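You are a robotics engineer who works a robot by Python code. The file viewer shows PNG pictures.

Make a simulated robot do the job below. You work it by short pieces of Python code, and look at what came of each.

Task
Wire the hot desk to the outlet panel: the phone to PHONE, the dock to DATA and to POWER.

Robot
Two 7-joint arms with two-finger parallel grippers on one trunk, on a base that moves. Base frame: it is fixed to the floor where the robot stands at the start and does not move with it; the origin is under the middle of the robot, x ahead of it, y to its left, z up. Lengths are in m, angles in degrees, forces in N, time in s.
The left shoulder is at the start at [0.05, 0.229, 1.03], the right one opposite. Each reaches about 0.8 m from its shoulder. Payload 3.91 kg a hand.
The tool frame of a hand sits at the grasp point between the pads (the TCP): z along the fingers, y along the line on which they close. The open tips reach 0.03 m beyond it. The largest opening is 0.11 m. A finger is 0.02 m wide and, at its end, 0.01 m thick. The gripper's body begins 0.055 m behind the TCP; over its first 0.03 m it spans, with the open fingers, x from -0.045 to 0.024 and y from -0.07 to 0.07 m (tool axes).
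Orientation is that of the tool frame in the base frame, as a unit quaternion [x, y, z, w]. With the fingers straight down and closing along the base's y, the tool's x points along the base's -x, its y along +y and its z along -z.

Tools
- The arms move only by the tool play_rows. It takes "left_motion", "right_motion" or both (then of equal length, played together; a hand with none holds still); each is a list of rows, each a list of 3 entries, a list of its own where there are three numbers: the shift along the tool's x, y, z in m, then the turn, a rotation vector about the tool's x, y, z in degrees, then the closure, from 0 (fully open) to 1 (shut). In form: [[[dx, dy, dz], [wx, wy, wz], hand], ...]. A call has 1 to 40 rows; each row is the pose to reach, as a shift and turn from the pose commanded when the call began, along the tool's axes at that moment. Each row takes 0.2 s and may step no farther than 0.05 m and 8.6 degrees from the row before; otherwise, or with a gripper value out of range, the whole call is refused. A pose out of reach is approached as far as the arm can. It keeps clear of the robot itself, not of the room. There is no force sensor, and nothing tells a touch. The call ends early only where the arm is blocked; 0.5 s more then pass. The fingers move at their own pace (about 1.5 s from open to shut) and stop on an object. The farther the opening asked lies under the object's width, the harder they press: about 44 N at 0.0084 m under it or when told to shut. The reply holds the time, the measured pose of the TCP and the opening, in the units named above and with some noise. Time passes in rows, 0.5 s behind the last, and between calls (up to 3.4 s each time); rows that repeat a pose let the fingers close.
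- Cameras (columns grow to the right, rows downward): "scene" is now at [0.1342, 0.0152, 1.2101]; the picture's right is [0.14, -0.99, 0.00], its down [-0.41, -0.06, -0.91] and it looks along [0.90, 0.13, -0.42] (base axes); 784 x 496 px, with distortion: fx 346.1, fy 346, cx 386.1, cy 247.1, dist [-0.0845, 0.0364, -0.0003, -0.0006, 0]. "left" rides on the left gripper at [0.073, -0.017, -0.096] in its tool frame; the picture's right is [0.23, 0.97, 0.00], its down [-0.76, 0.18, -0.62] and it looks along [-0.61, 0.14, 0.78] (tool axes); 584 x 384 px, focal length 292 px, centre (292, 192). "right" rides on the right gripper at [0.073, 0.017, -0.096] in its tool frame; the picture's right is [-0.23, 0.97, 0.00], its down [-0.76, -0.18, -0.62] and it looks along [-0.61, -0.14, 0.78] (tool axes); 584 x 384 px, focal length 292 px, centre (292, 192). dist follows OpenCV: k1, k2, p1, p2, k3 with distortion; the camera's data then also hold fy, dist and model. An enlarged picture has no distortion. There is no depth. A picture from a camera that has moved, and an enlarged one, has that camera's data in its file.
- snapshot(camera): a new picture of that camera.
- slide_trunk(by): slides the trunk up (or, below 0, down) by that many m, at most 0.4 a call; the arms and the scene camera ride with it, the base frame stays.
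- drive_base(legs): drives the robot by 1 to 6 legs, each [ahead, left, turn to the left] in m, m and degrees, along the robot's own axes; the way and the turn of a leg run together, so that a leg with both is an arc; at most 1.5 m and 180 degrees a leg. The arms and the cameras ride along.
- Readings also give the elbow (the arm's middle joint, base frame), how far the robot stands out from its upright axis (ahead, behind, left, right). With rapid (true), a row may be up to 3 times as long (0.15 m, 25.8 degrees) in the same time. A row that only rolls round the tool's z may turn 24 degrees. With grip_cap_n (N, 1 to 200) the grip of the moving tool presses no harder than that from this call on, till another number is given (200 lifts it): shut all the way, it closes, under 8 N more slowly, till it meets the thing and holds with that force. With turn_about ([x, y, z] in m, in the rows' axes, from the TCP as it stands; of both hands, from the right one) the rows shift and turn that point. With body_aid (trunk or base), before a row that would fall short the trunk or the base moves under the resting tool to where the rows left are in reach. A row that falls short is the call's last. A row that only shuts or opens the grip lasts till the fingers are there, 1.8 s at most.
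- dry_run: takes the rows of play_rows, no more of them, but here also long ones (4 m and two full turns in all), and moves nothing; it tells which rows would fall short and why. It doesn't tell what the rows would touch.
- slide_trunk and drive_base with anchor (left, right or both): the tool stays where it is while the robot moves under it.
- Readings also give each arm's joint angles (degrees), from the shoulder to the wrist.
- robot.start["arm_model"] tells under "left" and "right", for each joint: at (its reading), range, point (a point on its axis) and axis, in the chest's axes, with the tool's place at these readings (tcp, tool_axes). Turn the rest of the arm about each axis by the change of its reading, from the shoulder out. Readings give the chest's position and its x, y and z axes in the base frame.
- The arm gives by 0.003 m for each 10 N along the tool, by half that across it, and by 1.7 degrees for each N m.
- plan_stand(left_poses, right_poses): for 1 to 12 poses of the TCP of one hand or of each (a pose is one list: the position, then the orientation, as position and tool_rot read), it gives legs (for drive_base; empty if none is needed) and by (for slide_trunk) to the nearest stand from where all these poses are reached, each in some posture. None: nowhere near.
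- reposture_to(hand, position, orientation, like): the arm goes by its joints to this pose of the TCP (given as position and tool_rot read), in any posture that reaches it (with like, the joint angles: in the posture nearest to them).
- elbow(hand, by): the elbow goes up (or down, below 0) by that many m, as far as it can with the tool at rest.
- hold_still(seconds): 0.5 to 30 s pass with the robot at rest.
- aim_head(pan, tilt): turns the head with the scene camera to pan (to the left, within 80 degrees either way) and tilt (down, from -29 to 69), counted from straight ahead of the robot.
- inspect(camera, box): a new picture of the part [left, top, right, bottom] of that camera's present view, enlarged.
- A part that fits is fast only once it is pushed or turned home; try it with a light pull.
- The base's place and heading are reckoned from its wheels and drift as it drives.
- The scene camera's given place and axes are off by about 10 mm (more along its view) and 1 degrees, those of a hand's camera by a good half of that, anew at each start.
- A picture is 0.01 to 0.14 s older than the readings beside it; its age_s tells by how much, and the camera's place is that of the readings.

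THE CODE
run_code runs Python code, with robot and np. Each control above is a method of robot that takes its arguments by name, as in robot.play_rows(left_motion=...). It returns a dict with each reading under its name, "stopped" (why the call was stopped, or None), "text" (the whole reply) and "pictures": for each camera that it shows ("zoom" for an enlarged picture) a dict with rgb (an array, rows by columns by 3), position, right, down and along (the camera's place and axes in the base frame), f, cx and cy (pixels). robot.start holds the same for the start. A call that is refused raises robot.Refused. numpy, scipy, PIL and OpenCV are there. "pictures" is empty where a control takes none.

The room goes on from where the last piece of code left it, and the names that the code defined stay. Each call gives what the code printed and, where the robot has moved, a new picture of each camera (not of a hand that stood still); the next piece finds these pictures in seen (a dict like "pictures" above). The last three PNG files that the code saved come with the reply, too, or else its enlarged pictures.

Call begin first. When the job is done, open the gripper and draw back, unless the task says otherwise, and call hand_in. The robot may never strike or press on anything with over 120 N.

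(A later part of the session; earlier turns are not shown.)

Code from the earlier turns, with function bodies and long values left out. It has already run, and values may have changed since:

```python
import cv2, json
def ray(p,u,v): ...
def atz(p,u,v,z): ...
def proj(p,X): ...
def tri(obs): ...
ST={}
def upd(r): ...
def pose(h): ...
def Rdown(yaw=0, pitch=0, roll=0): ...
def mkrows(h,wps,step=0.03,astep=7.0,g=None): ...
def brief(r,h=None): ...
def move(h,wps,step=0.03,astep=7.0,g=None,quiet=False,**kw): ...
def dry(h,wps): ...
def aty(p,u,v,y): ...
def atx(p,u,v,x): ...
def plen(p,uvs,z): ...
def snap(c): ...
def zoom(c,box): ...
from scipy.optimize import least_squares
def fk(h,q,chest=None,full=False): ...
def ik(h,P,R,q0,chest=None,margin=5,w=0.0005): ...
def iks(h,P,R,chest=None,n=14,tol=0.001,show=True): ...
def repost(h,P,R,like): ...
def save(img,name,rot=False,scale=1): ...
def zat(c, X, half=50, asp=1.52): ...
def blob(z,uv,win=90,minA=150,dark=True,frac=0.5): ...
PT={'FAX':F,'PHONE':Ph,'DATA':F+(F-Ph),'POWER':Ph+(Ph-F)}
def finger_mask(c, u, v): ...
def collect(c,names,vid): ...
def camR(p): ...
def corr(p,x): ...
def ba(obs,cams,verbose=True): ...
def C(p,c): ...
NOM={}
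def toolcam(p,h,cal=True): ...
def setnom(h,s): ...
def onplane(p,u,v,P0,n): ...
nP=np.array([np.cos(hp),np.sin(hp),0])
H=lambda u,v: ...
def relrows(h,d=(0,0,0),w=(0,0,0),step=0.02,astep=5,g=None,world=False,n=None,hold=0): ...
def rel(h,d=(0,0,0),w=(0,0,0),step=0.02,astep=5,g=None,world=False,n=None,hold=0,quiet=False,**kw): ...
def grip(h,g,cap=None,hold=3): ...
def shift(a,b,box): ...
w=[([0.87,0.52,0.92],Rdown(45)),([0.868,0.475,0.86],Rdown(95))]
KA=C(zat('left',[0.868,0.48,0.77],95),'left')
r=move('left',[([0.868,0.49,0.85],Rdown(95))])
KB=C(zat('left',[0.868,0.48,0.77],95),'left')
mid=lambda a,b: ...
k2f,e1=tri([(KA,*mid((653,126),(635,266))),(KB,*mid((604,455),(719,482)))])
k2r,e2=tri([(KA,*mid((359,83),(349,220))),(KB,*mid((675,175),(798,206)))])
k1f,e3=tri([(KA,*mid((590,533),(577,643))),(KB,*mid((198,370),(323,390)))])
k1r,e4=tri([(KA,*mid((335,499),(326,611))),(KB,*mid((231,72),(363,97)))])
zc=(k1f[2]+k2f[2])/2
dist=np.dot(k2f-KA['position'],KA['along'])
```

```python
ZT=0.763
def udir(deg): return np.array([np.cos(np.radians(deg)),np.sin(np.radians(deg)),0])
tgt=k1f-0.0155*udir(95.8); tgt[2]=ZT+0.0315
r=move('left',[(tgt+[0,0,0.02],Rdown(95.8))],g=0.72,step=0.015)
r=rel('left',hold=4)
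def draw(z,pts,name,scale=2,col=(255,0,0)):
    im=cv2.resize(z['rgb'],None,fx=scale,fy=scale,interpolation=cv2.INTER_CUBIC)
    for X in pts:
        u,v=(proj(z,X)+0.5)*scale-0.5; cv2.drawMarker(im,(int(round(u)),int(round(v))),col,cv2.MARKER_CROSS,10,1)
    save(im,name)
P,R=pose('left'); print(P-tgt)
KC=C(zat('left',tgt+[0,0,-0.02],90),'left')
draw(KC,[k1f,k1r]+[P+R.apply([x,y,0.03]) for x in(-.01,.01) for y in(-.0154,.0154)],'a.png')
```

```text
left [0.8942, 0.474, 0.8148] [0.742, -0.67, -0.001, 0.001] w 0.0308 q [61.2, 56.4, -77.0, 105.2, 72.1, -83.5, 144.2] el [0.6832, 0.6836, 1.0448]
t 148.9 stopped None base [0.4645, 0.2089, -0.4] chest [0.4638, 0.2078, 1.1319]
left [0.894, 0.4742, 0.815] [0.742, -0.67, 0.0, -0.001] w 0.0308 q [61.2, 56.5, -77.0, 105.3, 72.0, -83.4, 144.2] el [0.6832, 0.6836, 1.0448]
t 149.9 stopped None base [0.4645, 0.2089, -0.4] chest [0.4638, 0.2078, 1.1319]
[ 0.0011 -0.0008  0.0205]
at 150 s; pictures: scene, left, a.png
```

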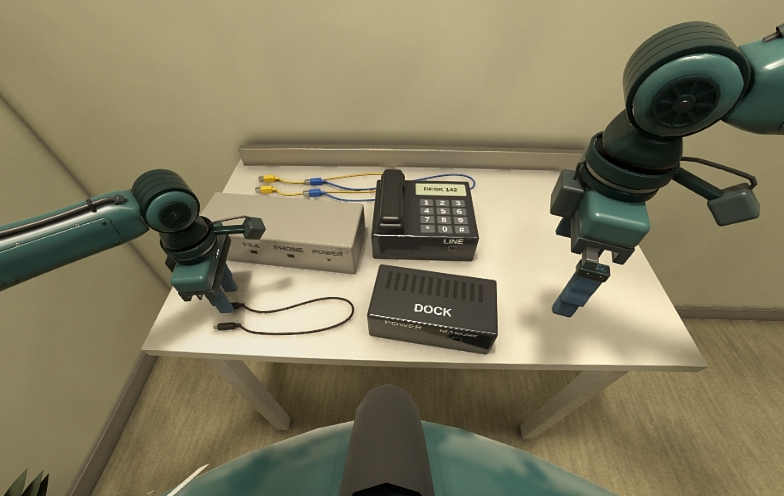

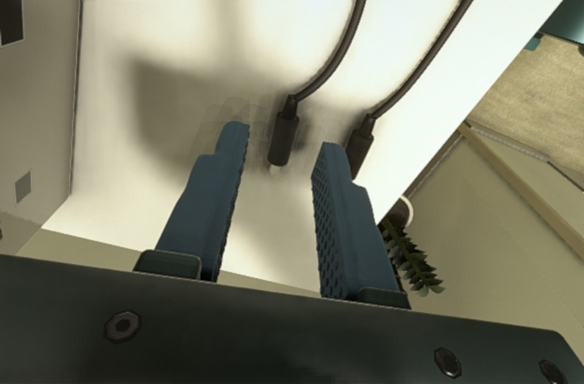

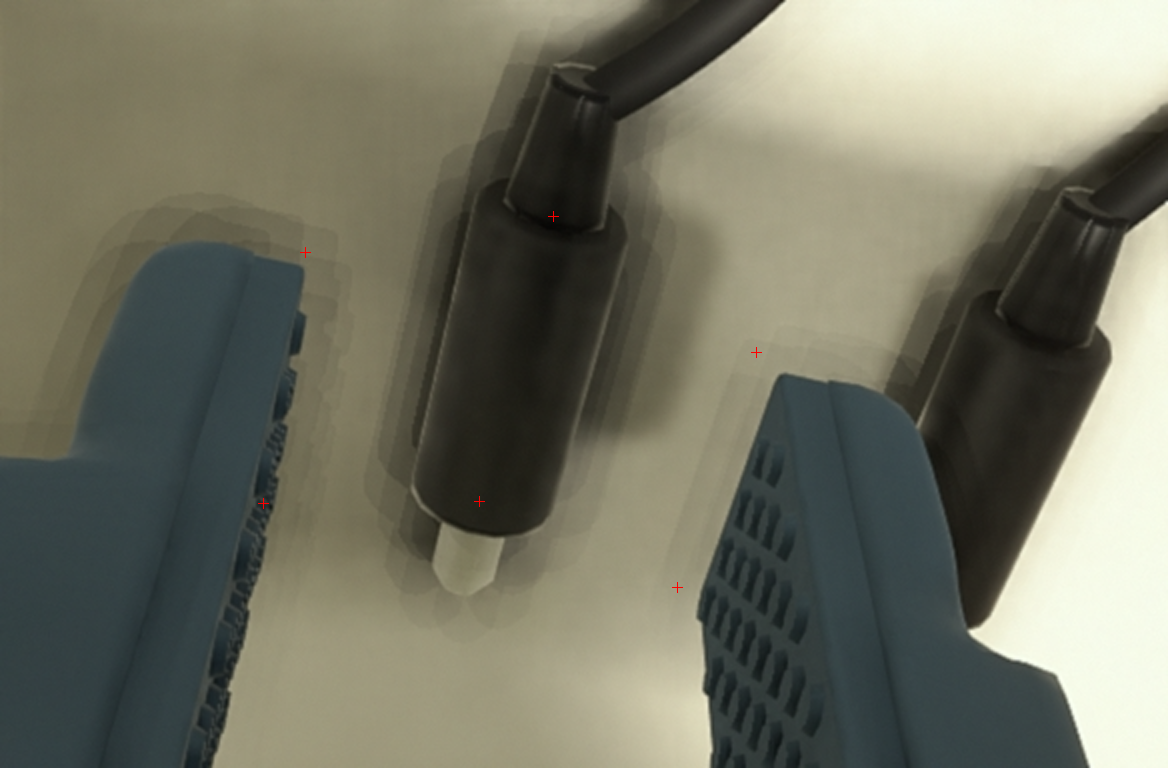

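```python
r=rel('left',[0,0.0008,0.0205],step=0.005,hold=1)
r=grip('left',1.0,cap=200,hold=5)
KD=C(zat('left',tgt+[0,0,-0.02],90),'left'); save(KD,'a.png',scale=2)
r=rel('left',[0,0,-0.04],step=0.008)
```

```text
left [0.893, 0.4733, 0.793] [0.742, -0.67, -0.002, -0.001] w 0.0308 q [59.1, 55.8, -77.8, 103.9, 70.2, -81.1, 143.9] el [0.682, 0.6819, 1.0384]
t 151.2 stopped None base [0.4645, 0.2089, -0.4] chest [0.4638, 0.2079, 1.1319]
left [0.8931, 0.4734, 0.7934] [0.742, -0.67, 0.001, -0.001] w 0.0106 q [59.1, 55.9, -77.8, 104.0, 70.0, -80.9, 143.9] el [0.682, 0.6819, 1.0384]
t 153.0 stopped None base [0.4645, 0.2089, -0.4] chest [0.4638, 0.2078, 1.1319]
left [0.8927, 0.4753, 0.8341] [0.742, -0.67, 0.001, -0.001] w 0.0106 q [63.0, 57.8, -76.5, 107.3, 73.6, -85.0, 144.6] el [0.68, 0.6867, 1.0568]
t 154.5 stopped None base [0.4645, 0.2089, -0.4] chest [0.4647, 0.2052, 1.1327]
at 154 s; pictures: scene, left, a.png
```

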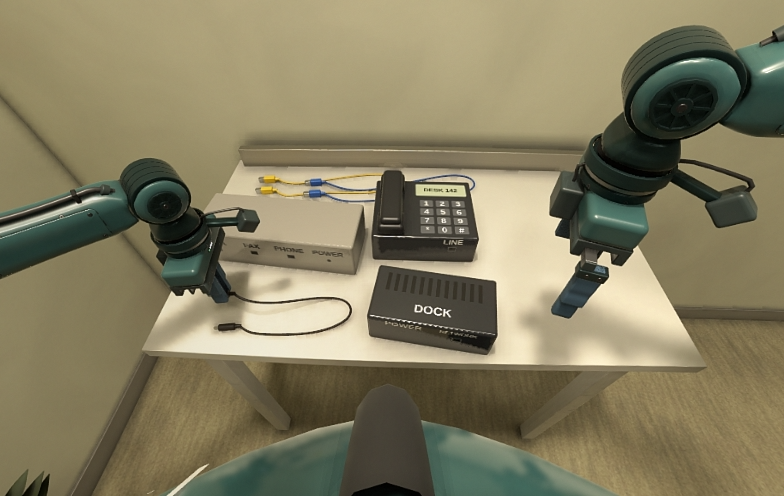

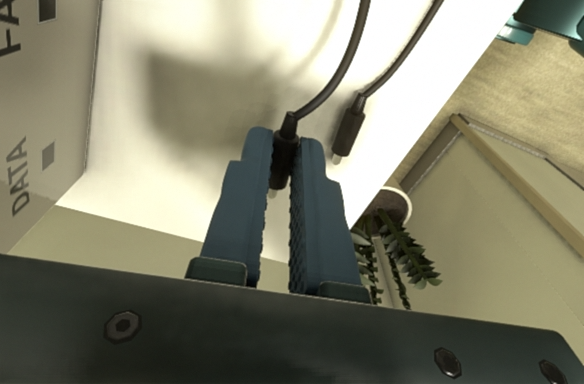

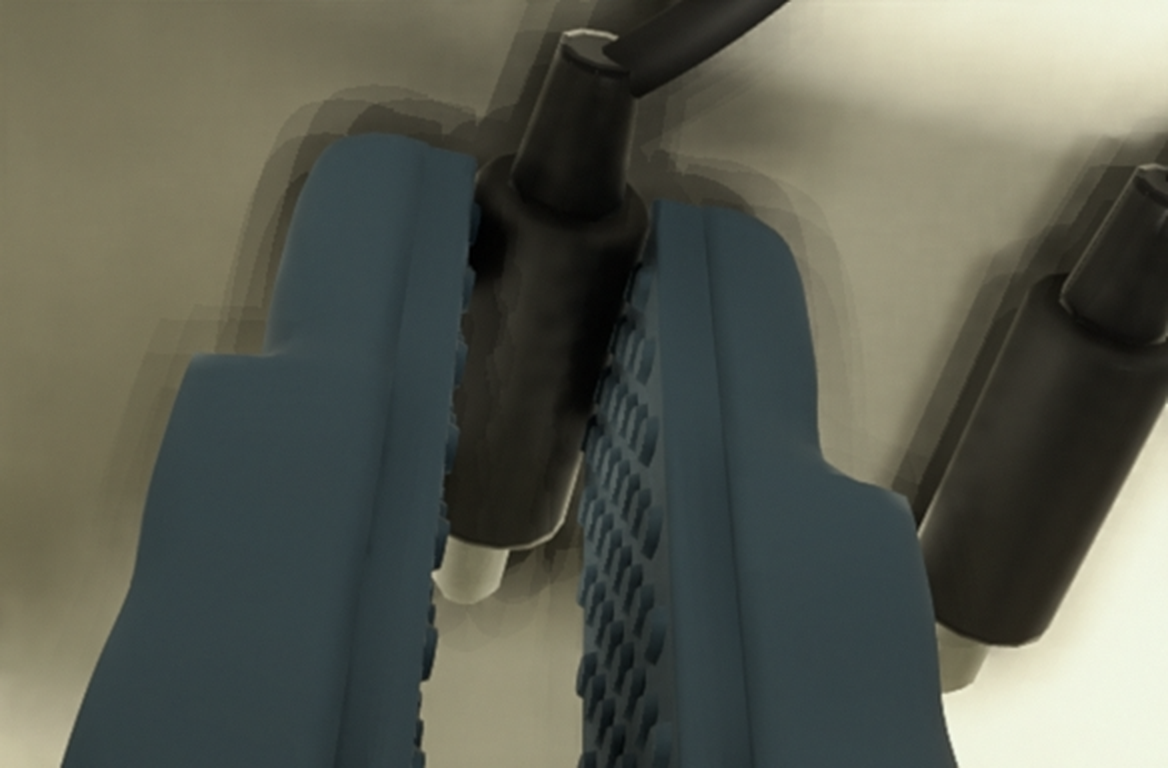

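```python
def campose(h,P,R):
    d=dict(position=P+R.apply(NOM[h][0]),f=292.,cx=292.,cy=192.); M=R.as_matrix()@NOM[h][1]; d['right'],d['down'],d['along']=M.T
    return C(d,h)
def lookpose(h,T,Cp,px=(300,110),roll=0):
    T=np.array(T,float);Cp=np.array(Cp,float); d=T-Cp
    def mk(x):
        R=Rdown(x[0],x[1],roll); return Cp-R.apply(NOM[h][0]),R
    s=least_squares(lambda x:proj(campose(h,*mk(x)),T)-px,[np.degrees(np.arctan2(d[1],d[0])),20.])
    P,R=mk(s.x); print('look',P,s.x); return P,R
TIP=np.array([-0.026,0,0.0245])
Rins=Rdown(-7.95)
Ppre=PT['POWER']-nP*0.015-Rins.apply(TIP)
r=move('left',[([0.905,0.42,0.85],Rdown(50)),([0.905,0.34,0.84],Rins),(Ppre,Rins)],step=0.012,astep=5)
P,R=lookpose('right',PT['POWER'],[0.85,0.01,0.96])
dry('right',[(P,R)])
```

```text
left [0.9266, 0.313, 0.8227] [0.069, 0.998, 0.002, 0.0] w 0.0106 q [70.3, 30.1, -85.6, 93.9, 72.6, -85.8, 56.2] el [0.7789, 0.5734, 1.042]
t 159.8 stopped None base [0.4645, 0.2089, -0.4] chest [0.4651, 0.2074, 1.1347]
look [0.9004 0.1185 0.9357] [73.2684 41.0046]
every row is in reach
at 160 s; pictures: scene, left
```

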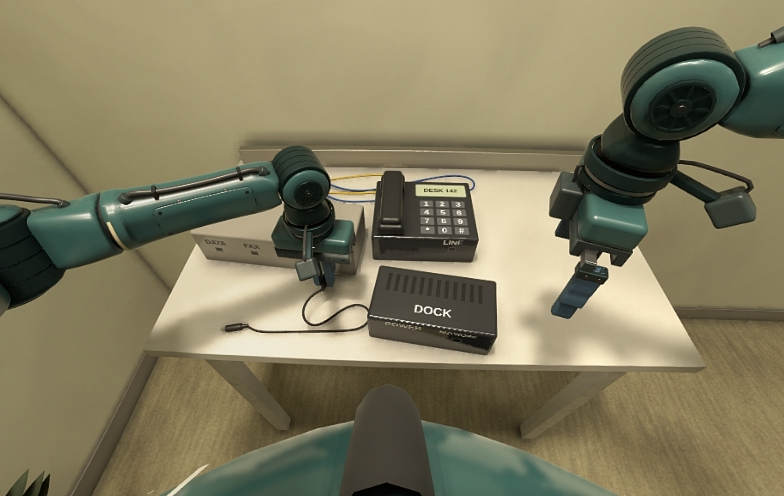

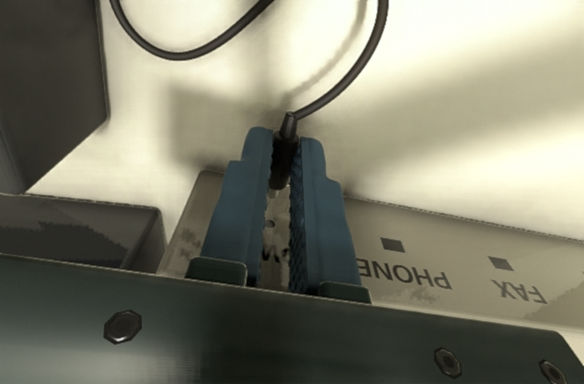

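```python
r=move('right',[(P,R)])
def views(T,hl=50,hr=49,cams=('left','right'),marks=()):
    out=[]; 
    for c,hh in zip(cams,(hl,hr)):
        p=snap(c); pc=C(p,c); u,v=proj(pc,T); Hh,W=p['rgb'].shape[:2]; hw=hh; hv=hh*Hh/W
        u=min(max(u,hw),W-hw); v=min(max(v,hv),Hh-hv)
        z=C(zoom(c,[u-hw,v-hv,u+hw,v+hv]),c); out.append(z)
    for z,n in zip(out,'abc'): draw(z,marks,n+'.png')
    return out
VL,VR=views(PT['POWER']-nP*0.008,60,49)
```

```text
right [0.9027, 0.1175, 0.9375] [-0.559, 0.751, 0.209, 0.282] w 0.11 q [90.2, 52.7, -100.2, 116.2, 95.6, -40.7, -15.0] el [0.7155, -0.2567, 1.131]
t 161.5 stopped None base [0.4645, 0.2089, -0.5] chest [0.4639, 0.2062, 1.1325]
at 162 s; pictures: scene, right, a.png, b.png
```

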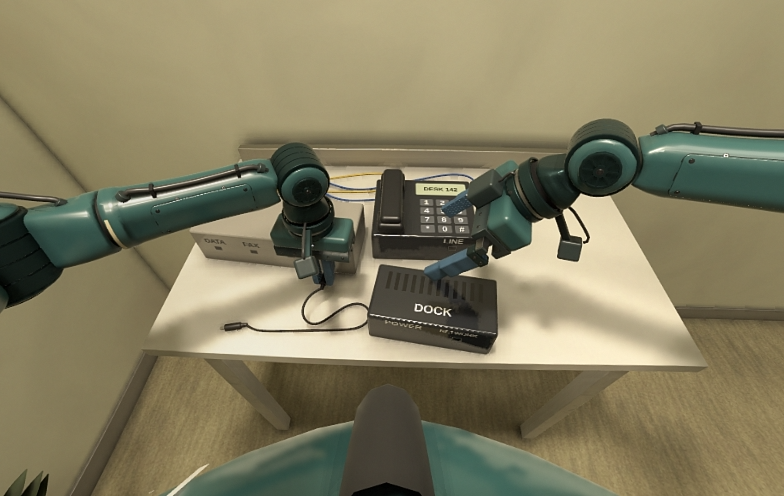

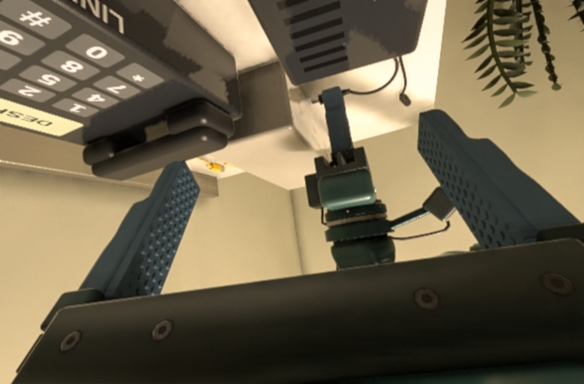

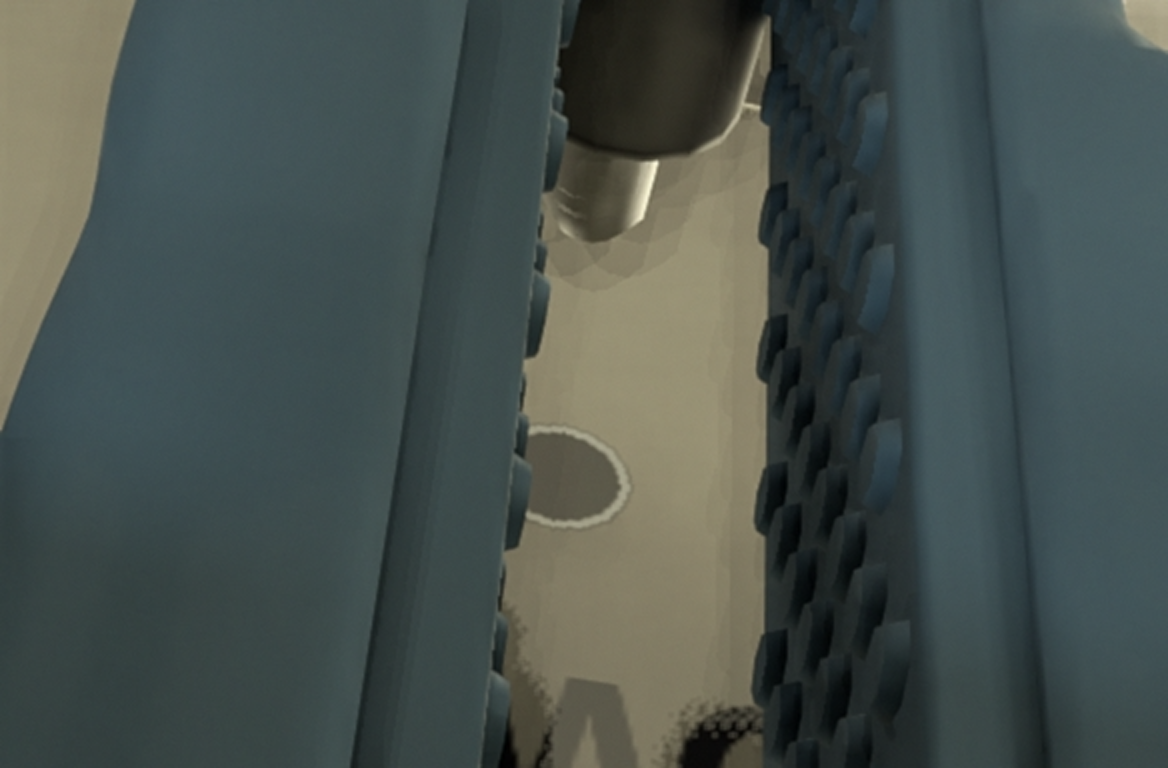

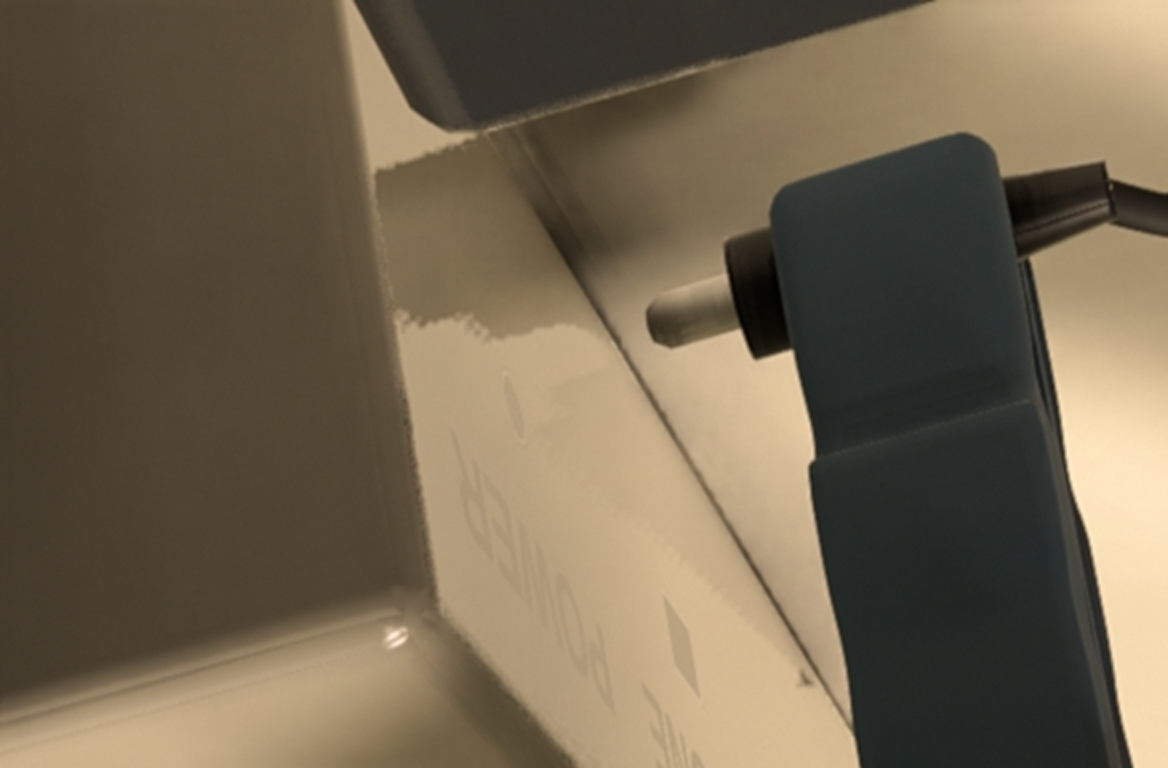

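```python
def tri2(VL,a,VR,b): return tri([(VL,*H(*a)),(VR,*H(*b))])
def frame(hd): 
    return np.array([udir(hd),udir(hd+90),[0,0,1]])
FP=frame(-7.95)
S,e=tri2(VL,(561,477),VR,(514,406)); T,e2=tri2(VL,(600,220),VR,(649,324))
print(S,e,T,e2,'S-T (n,t,z) mm',FP@(S-T)*1000)
# plug axis: intersect side-view rays with the plug's vertical plane
B=onplane(VR,*H(741,299),T,FP[1]); E=onplane(VR,*H(1109,191),T,FP[1]); T2=onplane(VR,*H(649,324),T,FP[1])
print(FP@(T2-B)*1000,FP@(T2-E)*1000)
P,R=pose('left'); print('tip in tool',R.inv().apply(T-P),R.as_euler('ZYX',degrees=True))
```

```text
[0.9657 0.3106 0.8004] [0.0001494383262128474, 0.00014943832621285464] [0.9508 0.3115 0.7966] [0.00022354438592428068, 0.0002235443859243383] S-T (n,t,z) mm [14.9298  1.0909  3.8626]
[ 9.2844 -0.     -0.1987] [45.1664 -0.     -0.1784]
tip in tool [-0.0252  0.0015  0.0264] [172.09    -0.0158 179.7715]
at 162 s; pictures: none, as the robot has not moved
```

```python
def nudge(h,F,mm,step=0.004,hold=2,quiet=True,**kw):
    return rel(h,F.T@np.array(mm,float)/1000,world=True,step=step,hold=hold,quiet=quiet,**kw)
r=nudge('left',FP,[11,1.1,3.9]); brief(r,'left')
VL,VR=views(S-nP*0.004,49,49)
```

```text
left [0.9374, 0.3145, 0.8288] [0.069, 0.998, 0.002, 0.0] w 0.0106 q [71.8, 29.5, -85.8, 91.6, 73.9, -85.7, 54.6] el [0.7839, 0.5714, 1.0464]
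t 162.6 stopped None base [0.4645, 0.2089, -0.4] chest [0.4648, 0.2068, 1.1333]
at 163 s; pictures: scene, left, a.png, b.png
```

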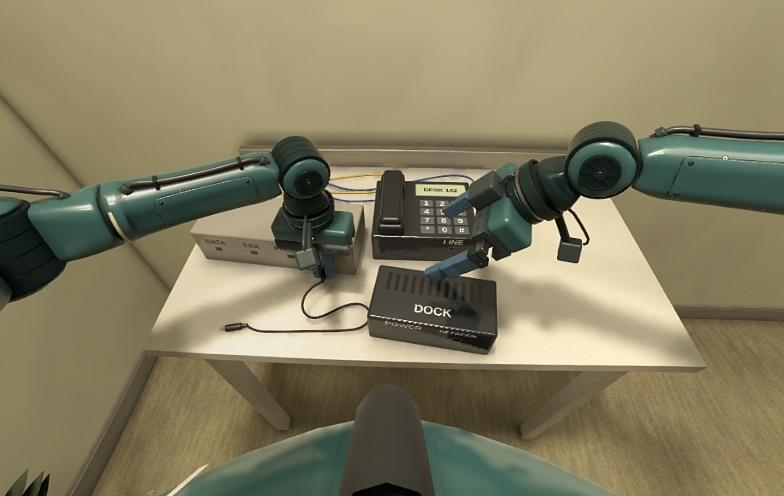

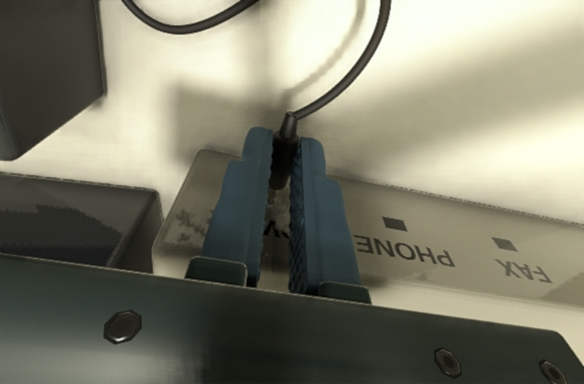

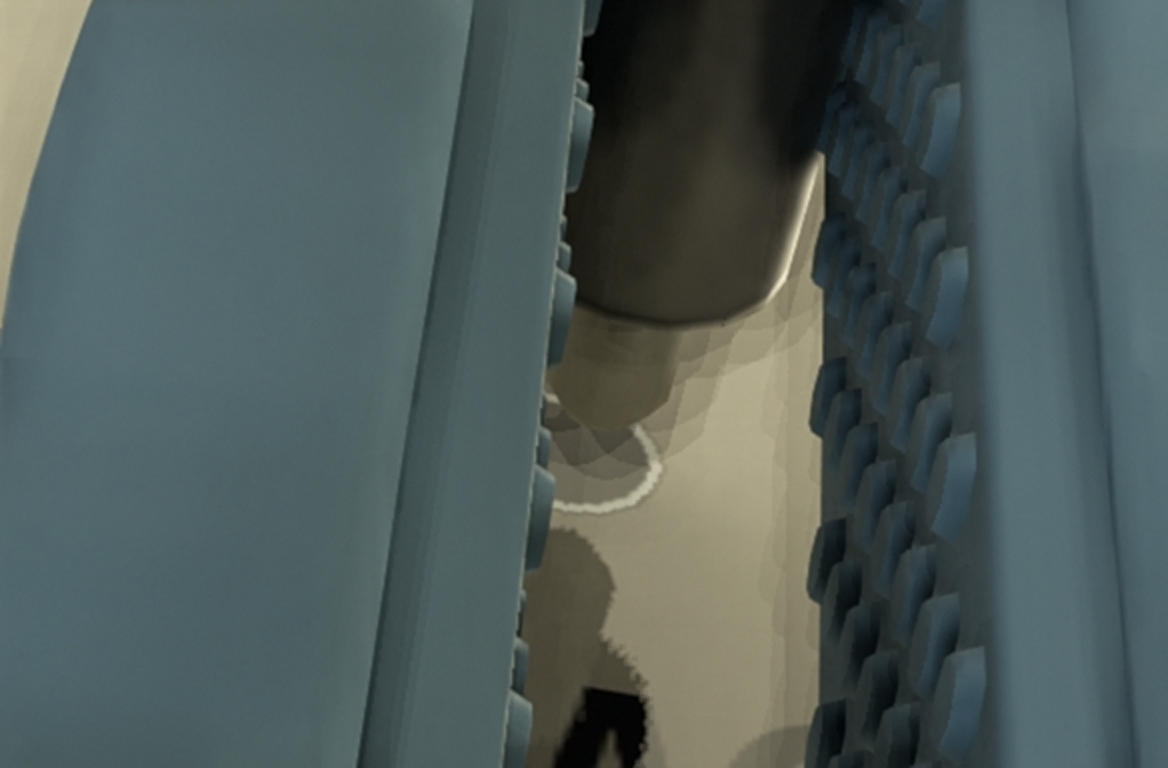

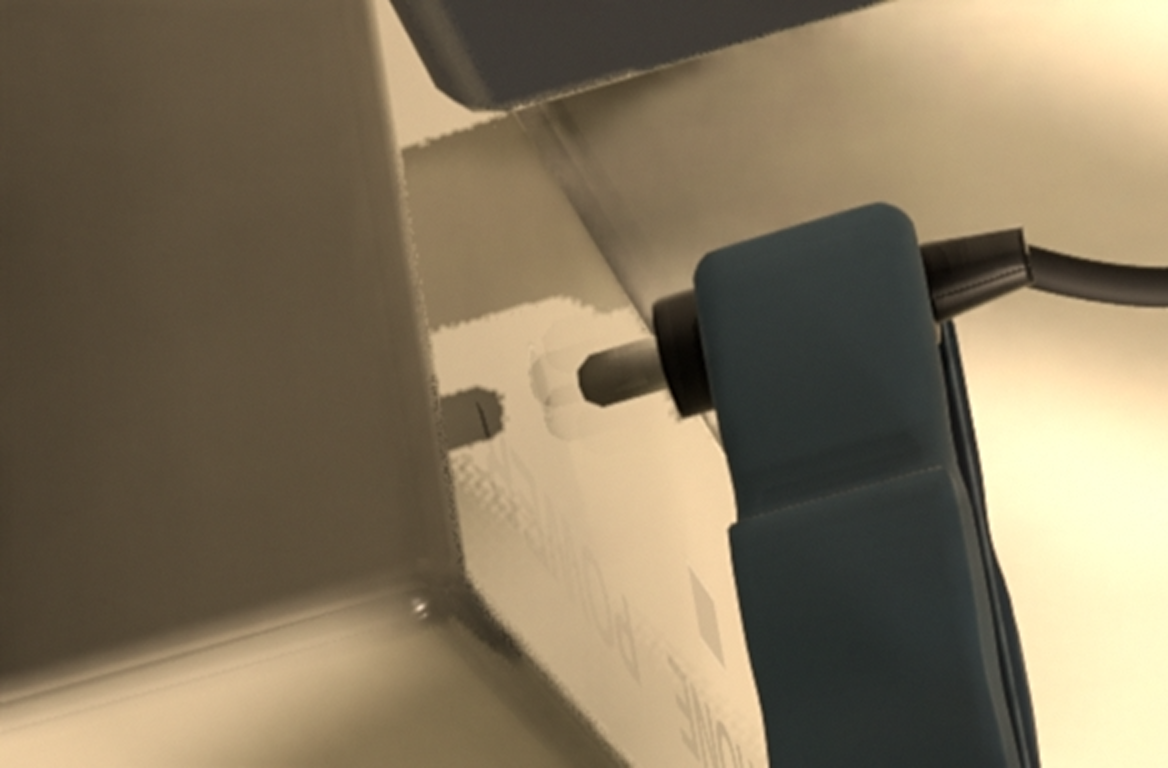

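```python
S,e=tri2(VL,(577,452),VR,(537,381)); T,e2=tri2(VL,(607,402),VR,(581,383))
print(S,e,T,e2,'S-T (n,t,z) mm',FP@(S-T)*1000)
```

```text
[0.9672 0.3109 0.7984] [0.00010629251306661487, 0.00010629251306673907] [0.9631 0.312  0.7997] [0.00016209456152157755, 0.0001620945615215573] S-T (n,t,z) mm [ 4.258  -0.5504 -1.3146]
at 163 s; pictures: none, as the robot has not moved
```

```python
r=nudge('left',FP,[2,-0.5,-1.1]); brief(r,'left')
VL,VR=views(S-nP*0.004,49,49)
```

```text
left [0.9386, 0.3134, 0.8273] [0.069, 0.998, 0.002, 0.0] w 0.0106 q [71.7, 29.1, -85.8, 91.1, 73.8, -85.6, 54.4] el [0.7846, 0.569, 1.0451]
t 163.3 stopped None base [0.4645, 0.2089, -0.4] chest [0.4648, 0.2068, 1.1333]
at 163 s; pictures: scene, a.png, b.png
```

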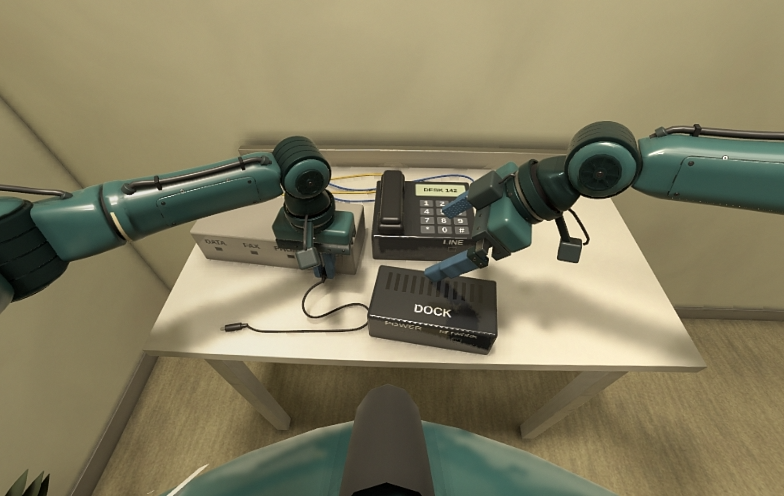

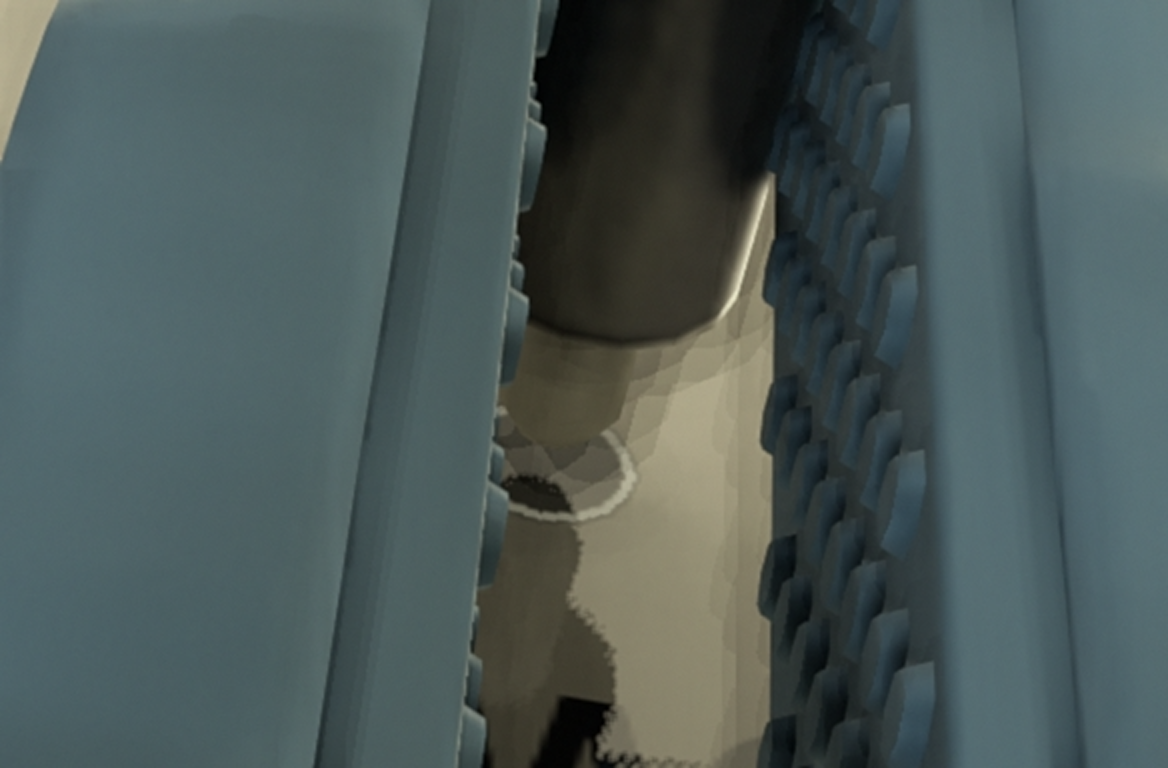

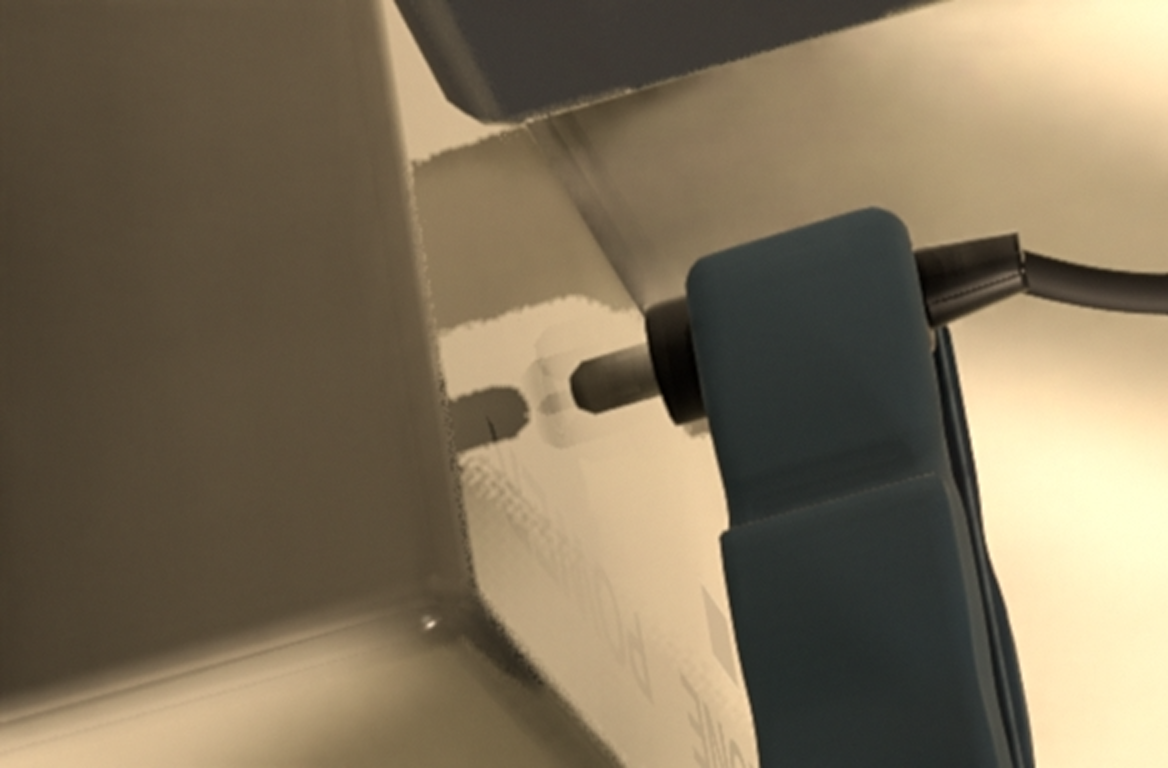

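```python
S,e=tri2(VL,(551,459),VR,(549,398)); T,e2=tri2(VL,(558,419),VR,(572,390))
print('S-T (n,t,z) mm',FP@(S-T)*1000)
BOX={}
def setbox(c,T,hw=49):
    p=C(snap(c),c); u,v=proj(p,T); Hh,W=p['rgb'].shape[:2]; hv=hw*Hh/W
    u=min(max(u,hw),W-hw); v=min(max(v,hv),Hh-hv); BOX[c]=[u-hw,v-hv,u+hw,v+hv]
def fx(cams=('left','right'),scale=2):
    out=[]
    for c,n in zip(cams,'abc'):
        z=C(zoom(c,BOX[c]),c); out.append(z); draw(z,[],n+'.png',scale if c!='scene' else 1)
    return out
setbox('left',S-nP*0.004); setbox('right',S-nP*0.004)
V0=fx()
r=nudge('left',FP,[6,0.15,0],step=0.001); brief(r,'left')
V1=fx(); print('panel shift px',shift(V0[1],V1[1],[190,280,240,330]))
```

```text
S-T (n,t,z) mm [ 2.4112  0.174  -0.0171]
left [0.9439, 0.3134, 0.8282] [0.07, 0.998, -0.002, -0.003] w 0.0106 q [71.8, 28.6, -85.6, 89.3, 74.4, -85.6, 52.9] el [0.7848, 0.5665, 1.0464]
t 165.2 stopped None base [0.4645, 0.2089, -0.4] chest [0.4645, 0.2067, 1.1333]
panel shift px (array([-1.25, -0.02], dtype=float32), 0.84)
at 165 s; pictures: scene, left, a.png, b.png
```

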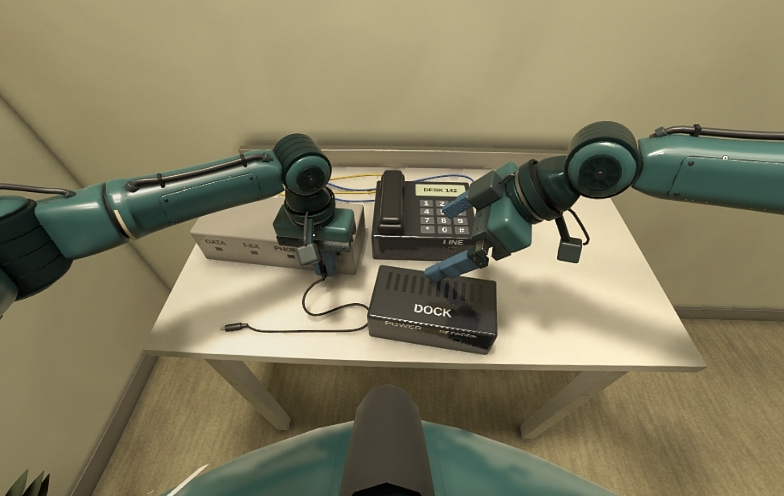

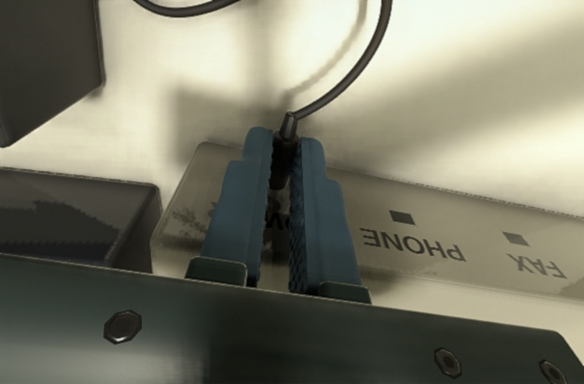

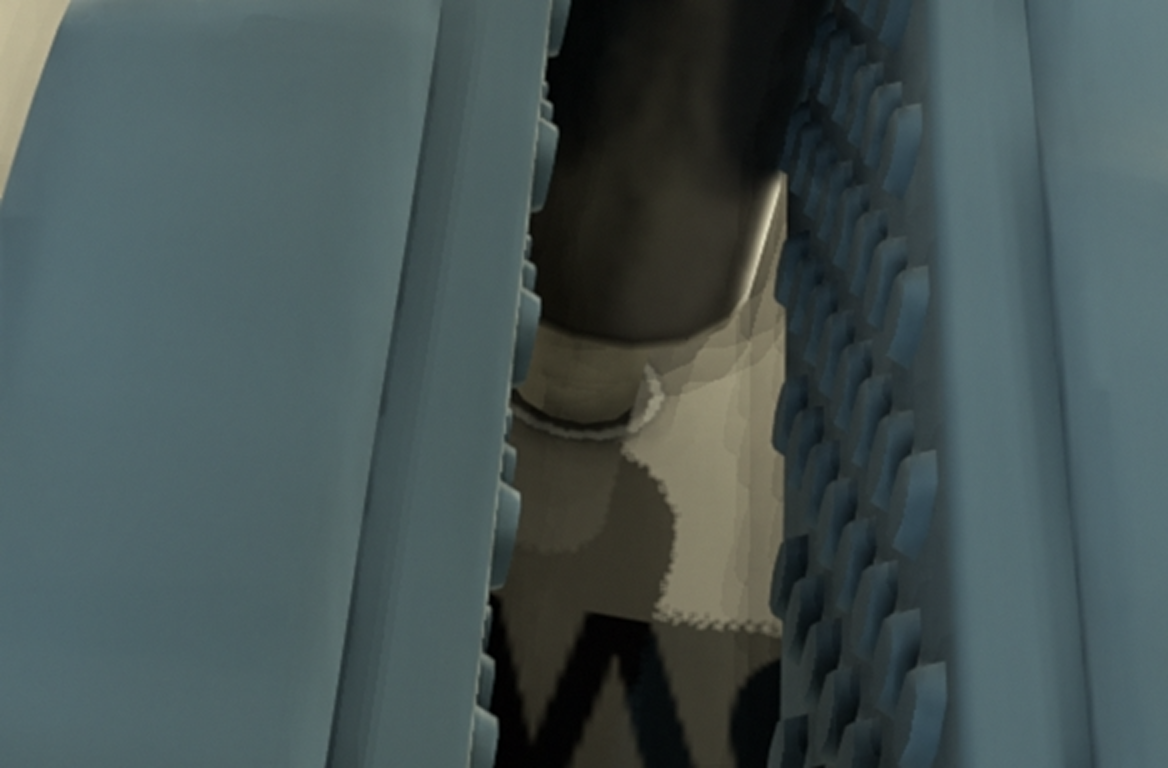

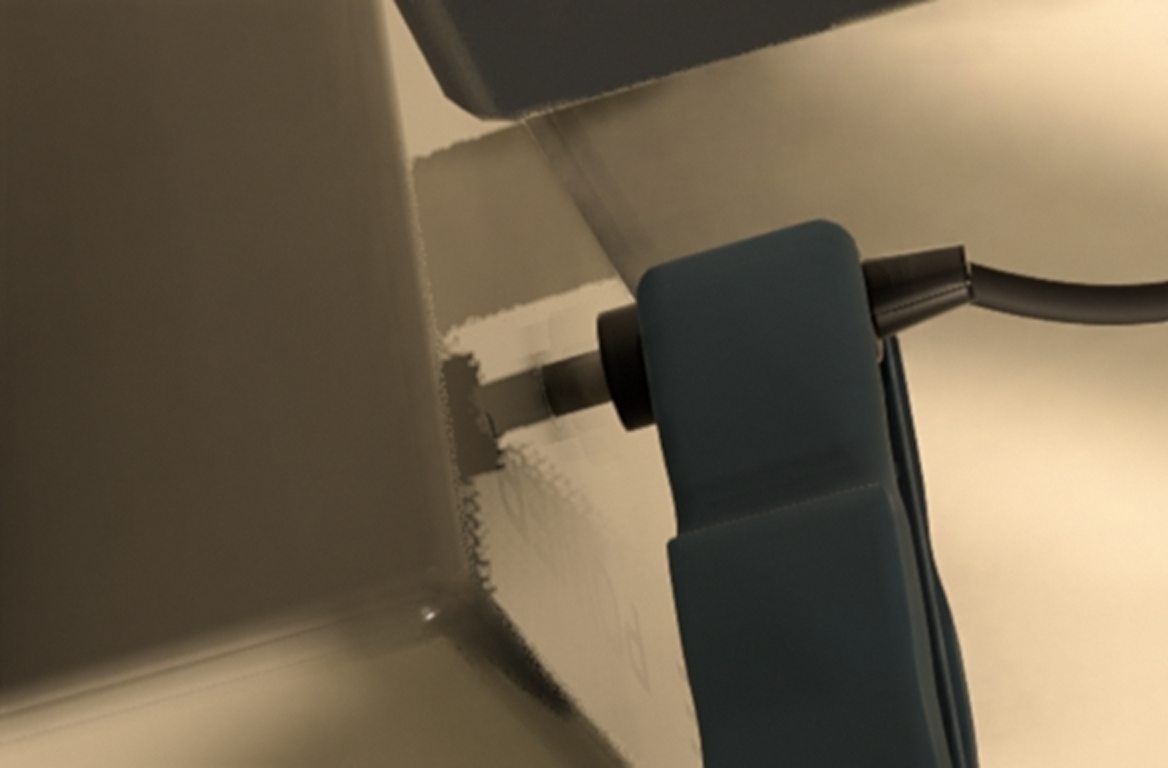

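```python
r=nudge('left',FP,[6.5,0,0],step=0.001); brief(r,'left')
V2=fx(); print('panel shift px',shift(V0[1],V2[1],[190,280,240,330]))
```

```text
left [0.9469, 0.3133, 0.8285] [0.07, 0.998, 0.0, -0.006] w 0.0106 q [71.9, 27.8, -85.5, 87.8, 74.7, -85.9, 52.2] el [0.7866, 0.5626, 1.0449]
t 167.1 stopped None base [0.4645, 0.2089, -0.4] chest [0.4644, 0.207, 1.1337]
panel shift px (array([-11.97,   1.06], dtype=float32), 0.8)
at 167 s; pictures: scene, left, a.png, b.png
```

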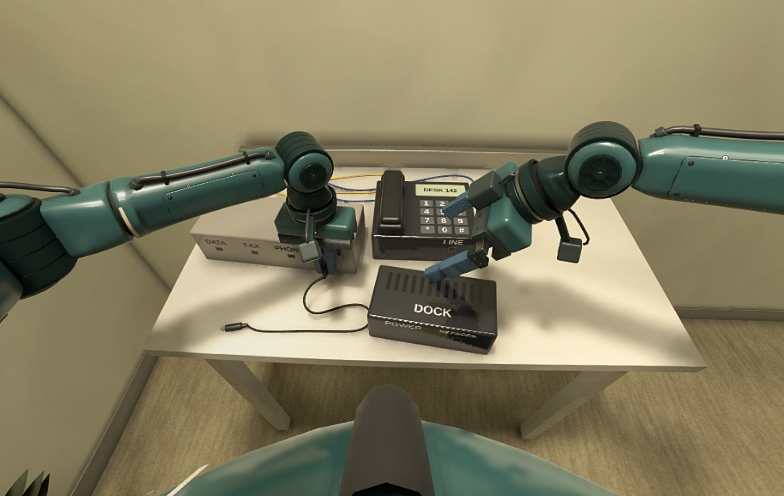

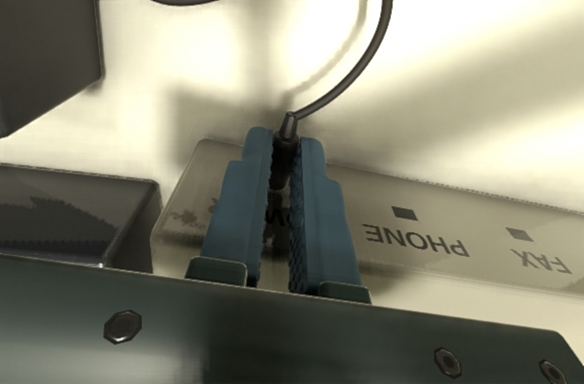

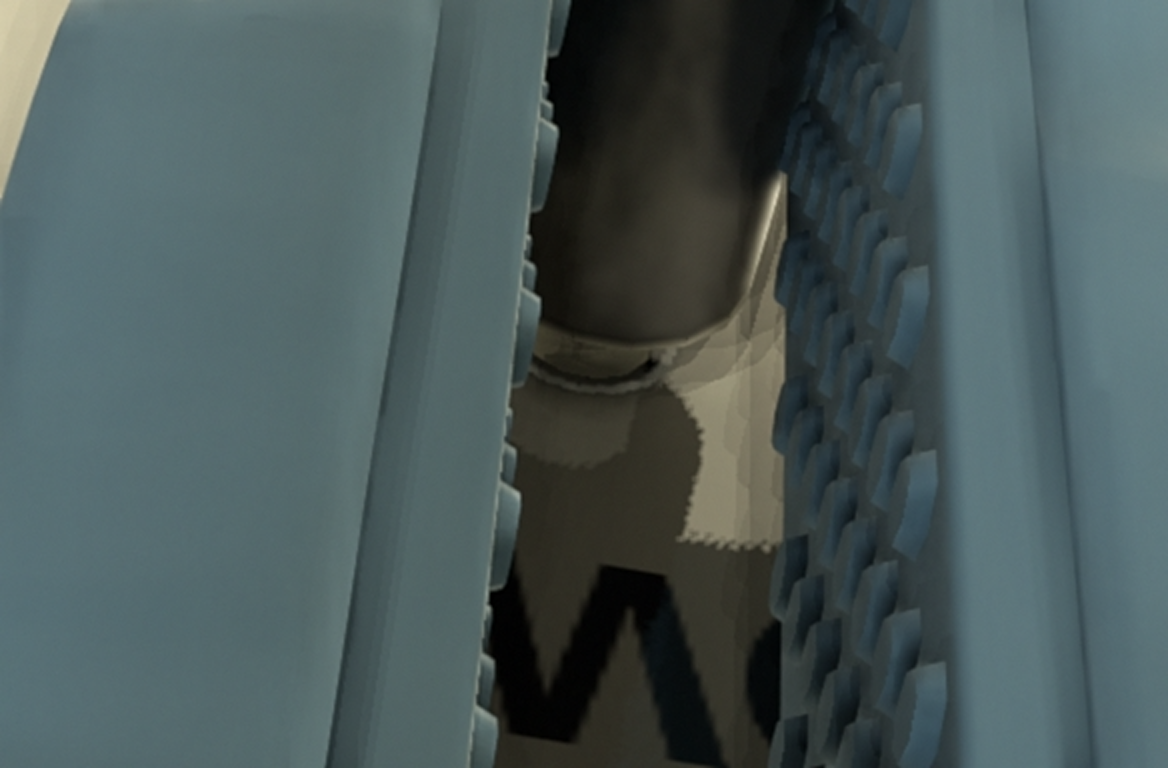

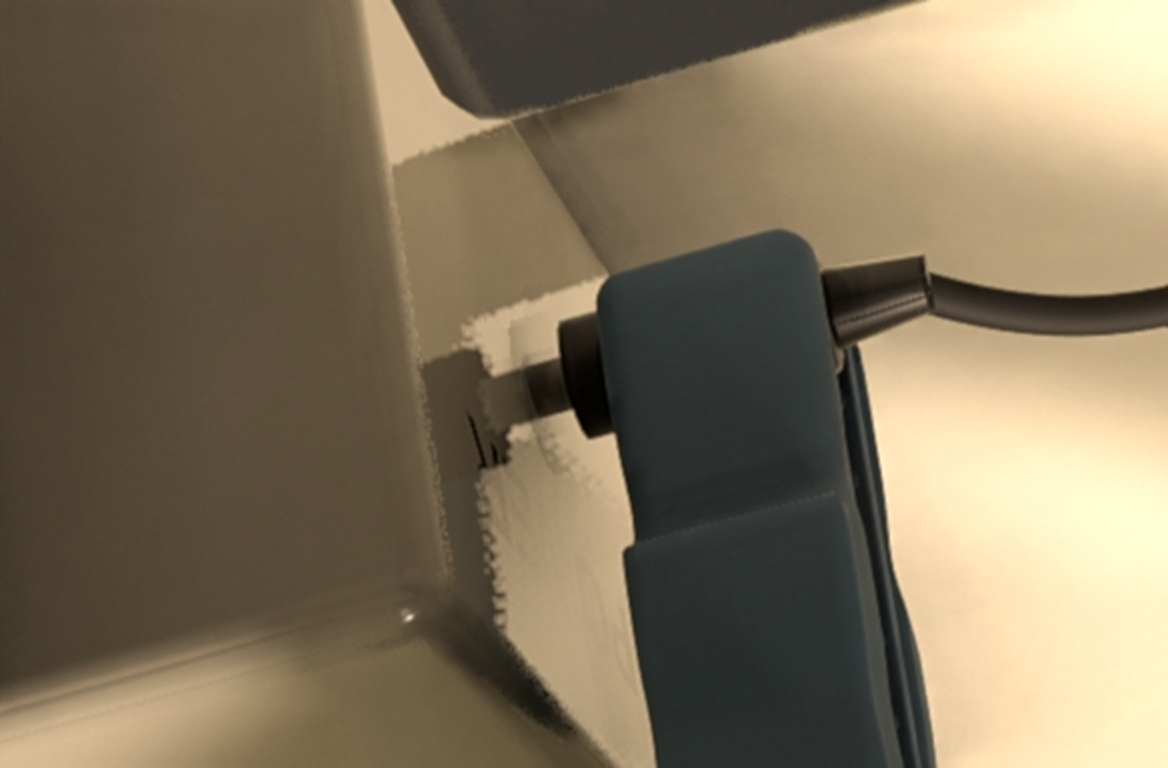

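```python
r=nudge('left',FP,[-16,0,0],step=0.002); brief(r,'left')
V3=fx(); print('panel shift px',shift(V0[1],V3[1],[190,280,240,330]))
r=nudge('left',FP,[-12,0,0],step=0.004)
r=move('right',[([0.96,0.08,0.99],Rdown(80,15))])
RE=C(snap('right'),'right'); save(RE,'c.png',scale=2)
```

```text
left [0.9348, 0.3169, 0.8271] [0.069, 0.998, 0.0, -0.001] w 0.0106 q [71.3, 29.6, -85.5, 91.9, 73.6, -85.9, 54.5] el [0.7815, 0.5698, 1.0469]
t 169.2 stopped None base [0.4645, 0.2089, -0.4] chest [0.4648, 0.2072, 1.1331]
panel shift px (array([-7.92,  1.82], dtype=float32), 0.85)
right [0.957, 0.0778, 0.9904] [-0.638, 0.759, 0.085, 0.099] w 0.11 q [102.0, 39.1, -99.1, 94.9, 105.8, -74.3, -26.6] el [0.7636, -0.202, 1.1819]
t 171.9 stopped None base [0.4645, 0.2089, -0.5] chest [0.4648, 0.2072, 1.1331]
at 172 s; pictures: scene, right, left, a.png, b.png, c.png
```

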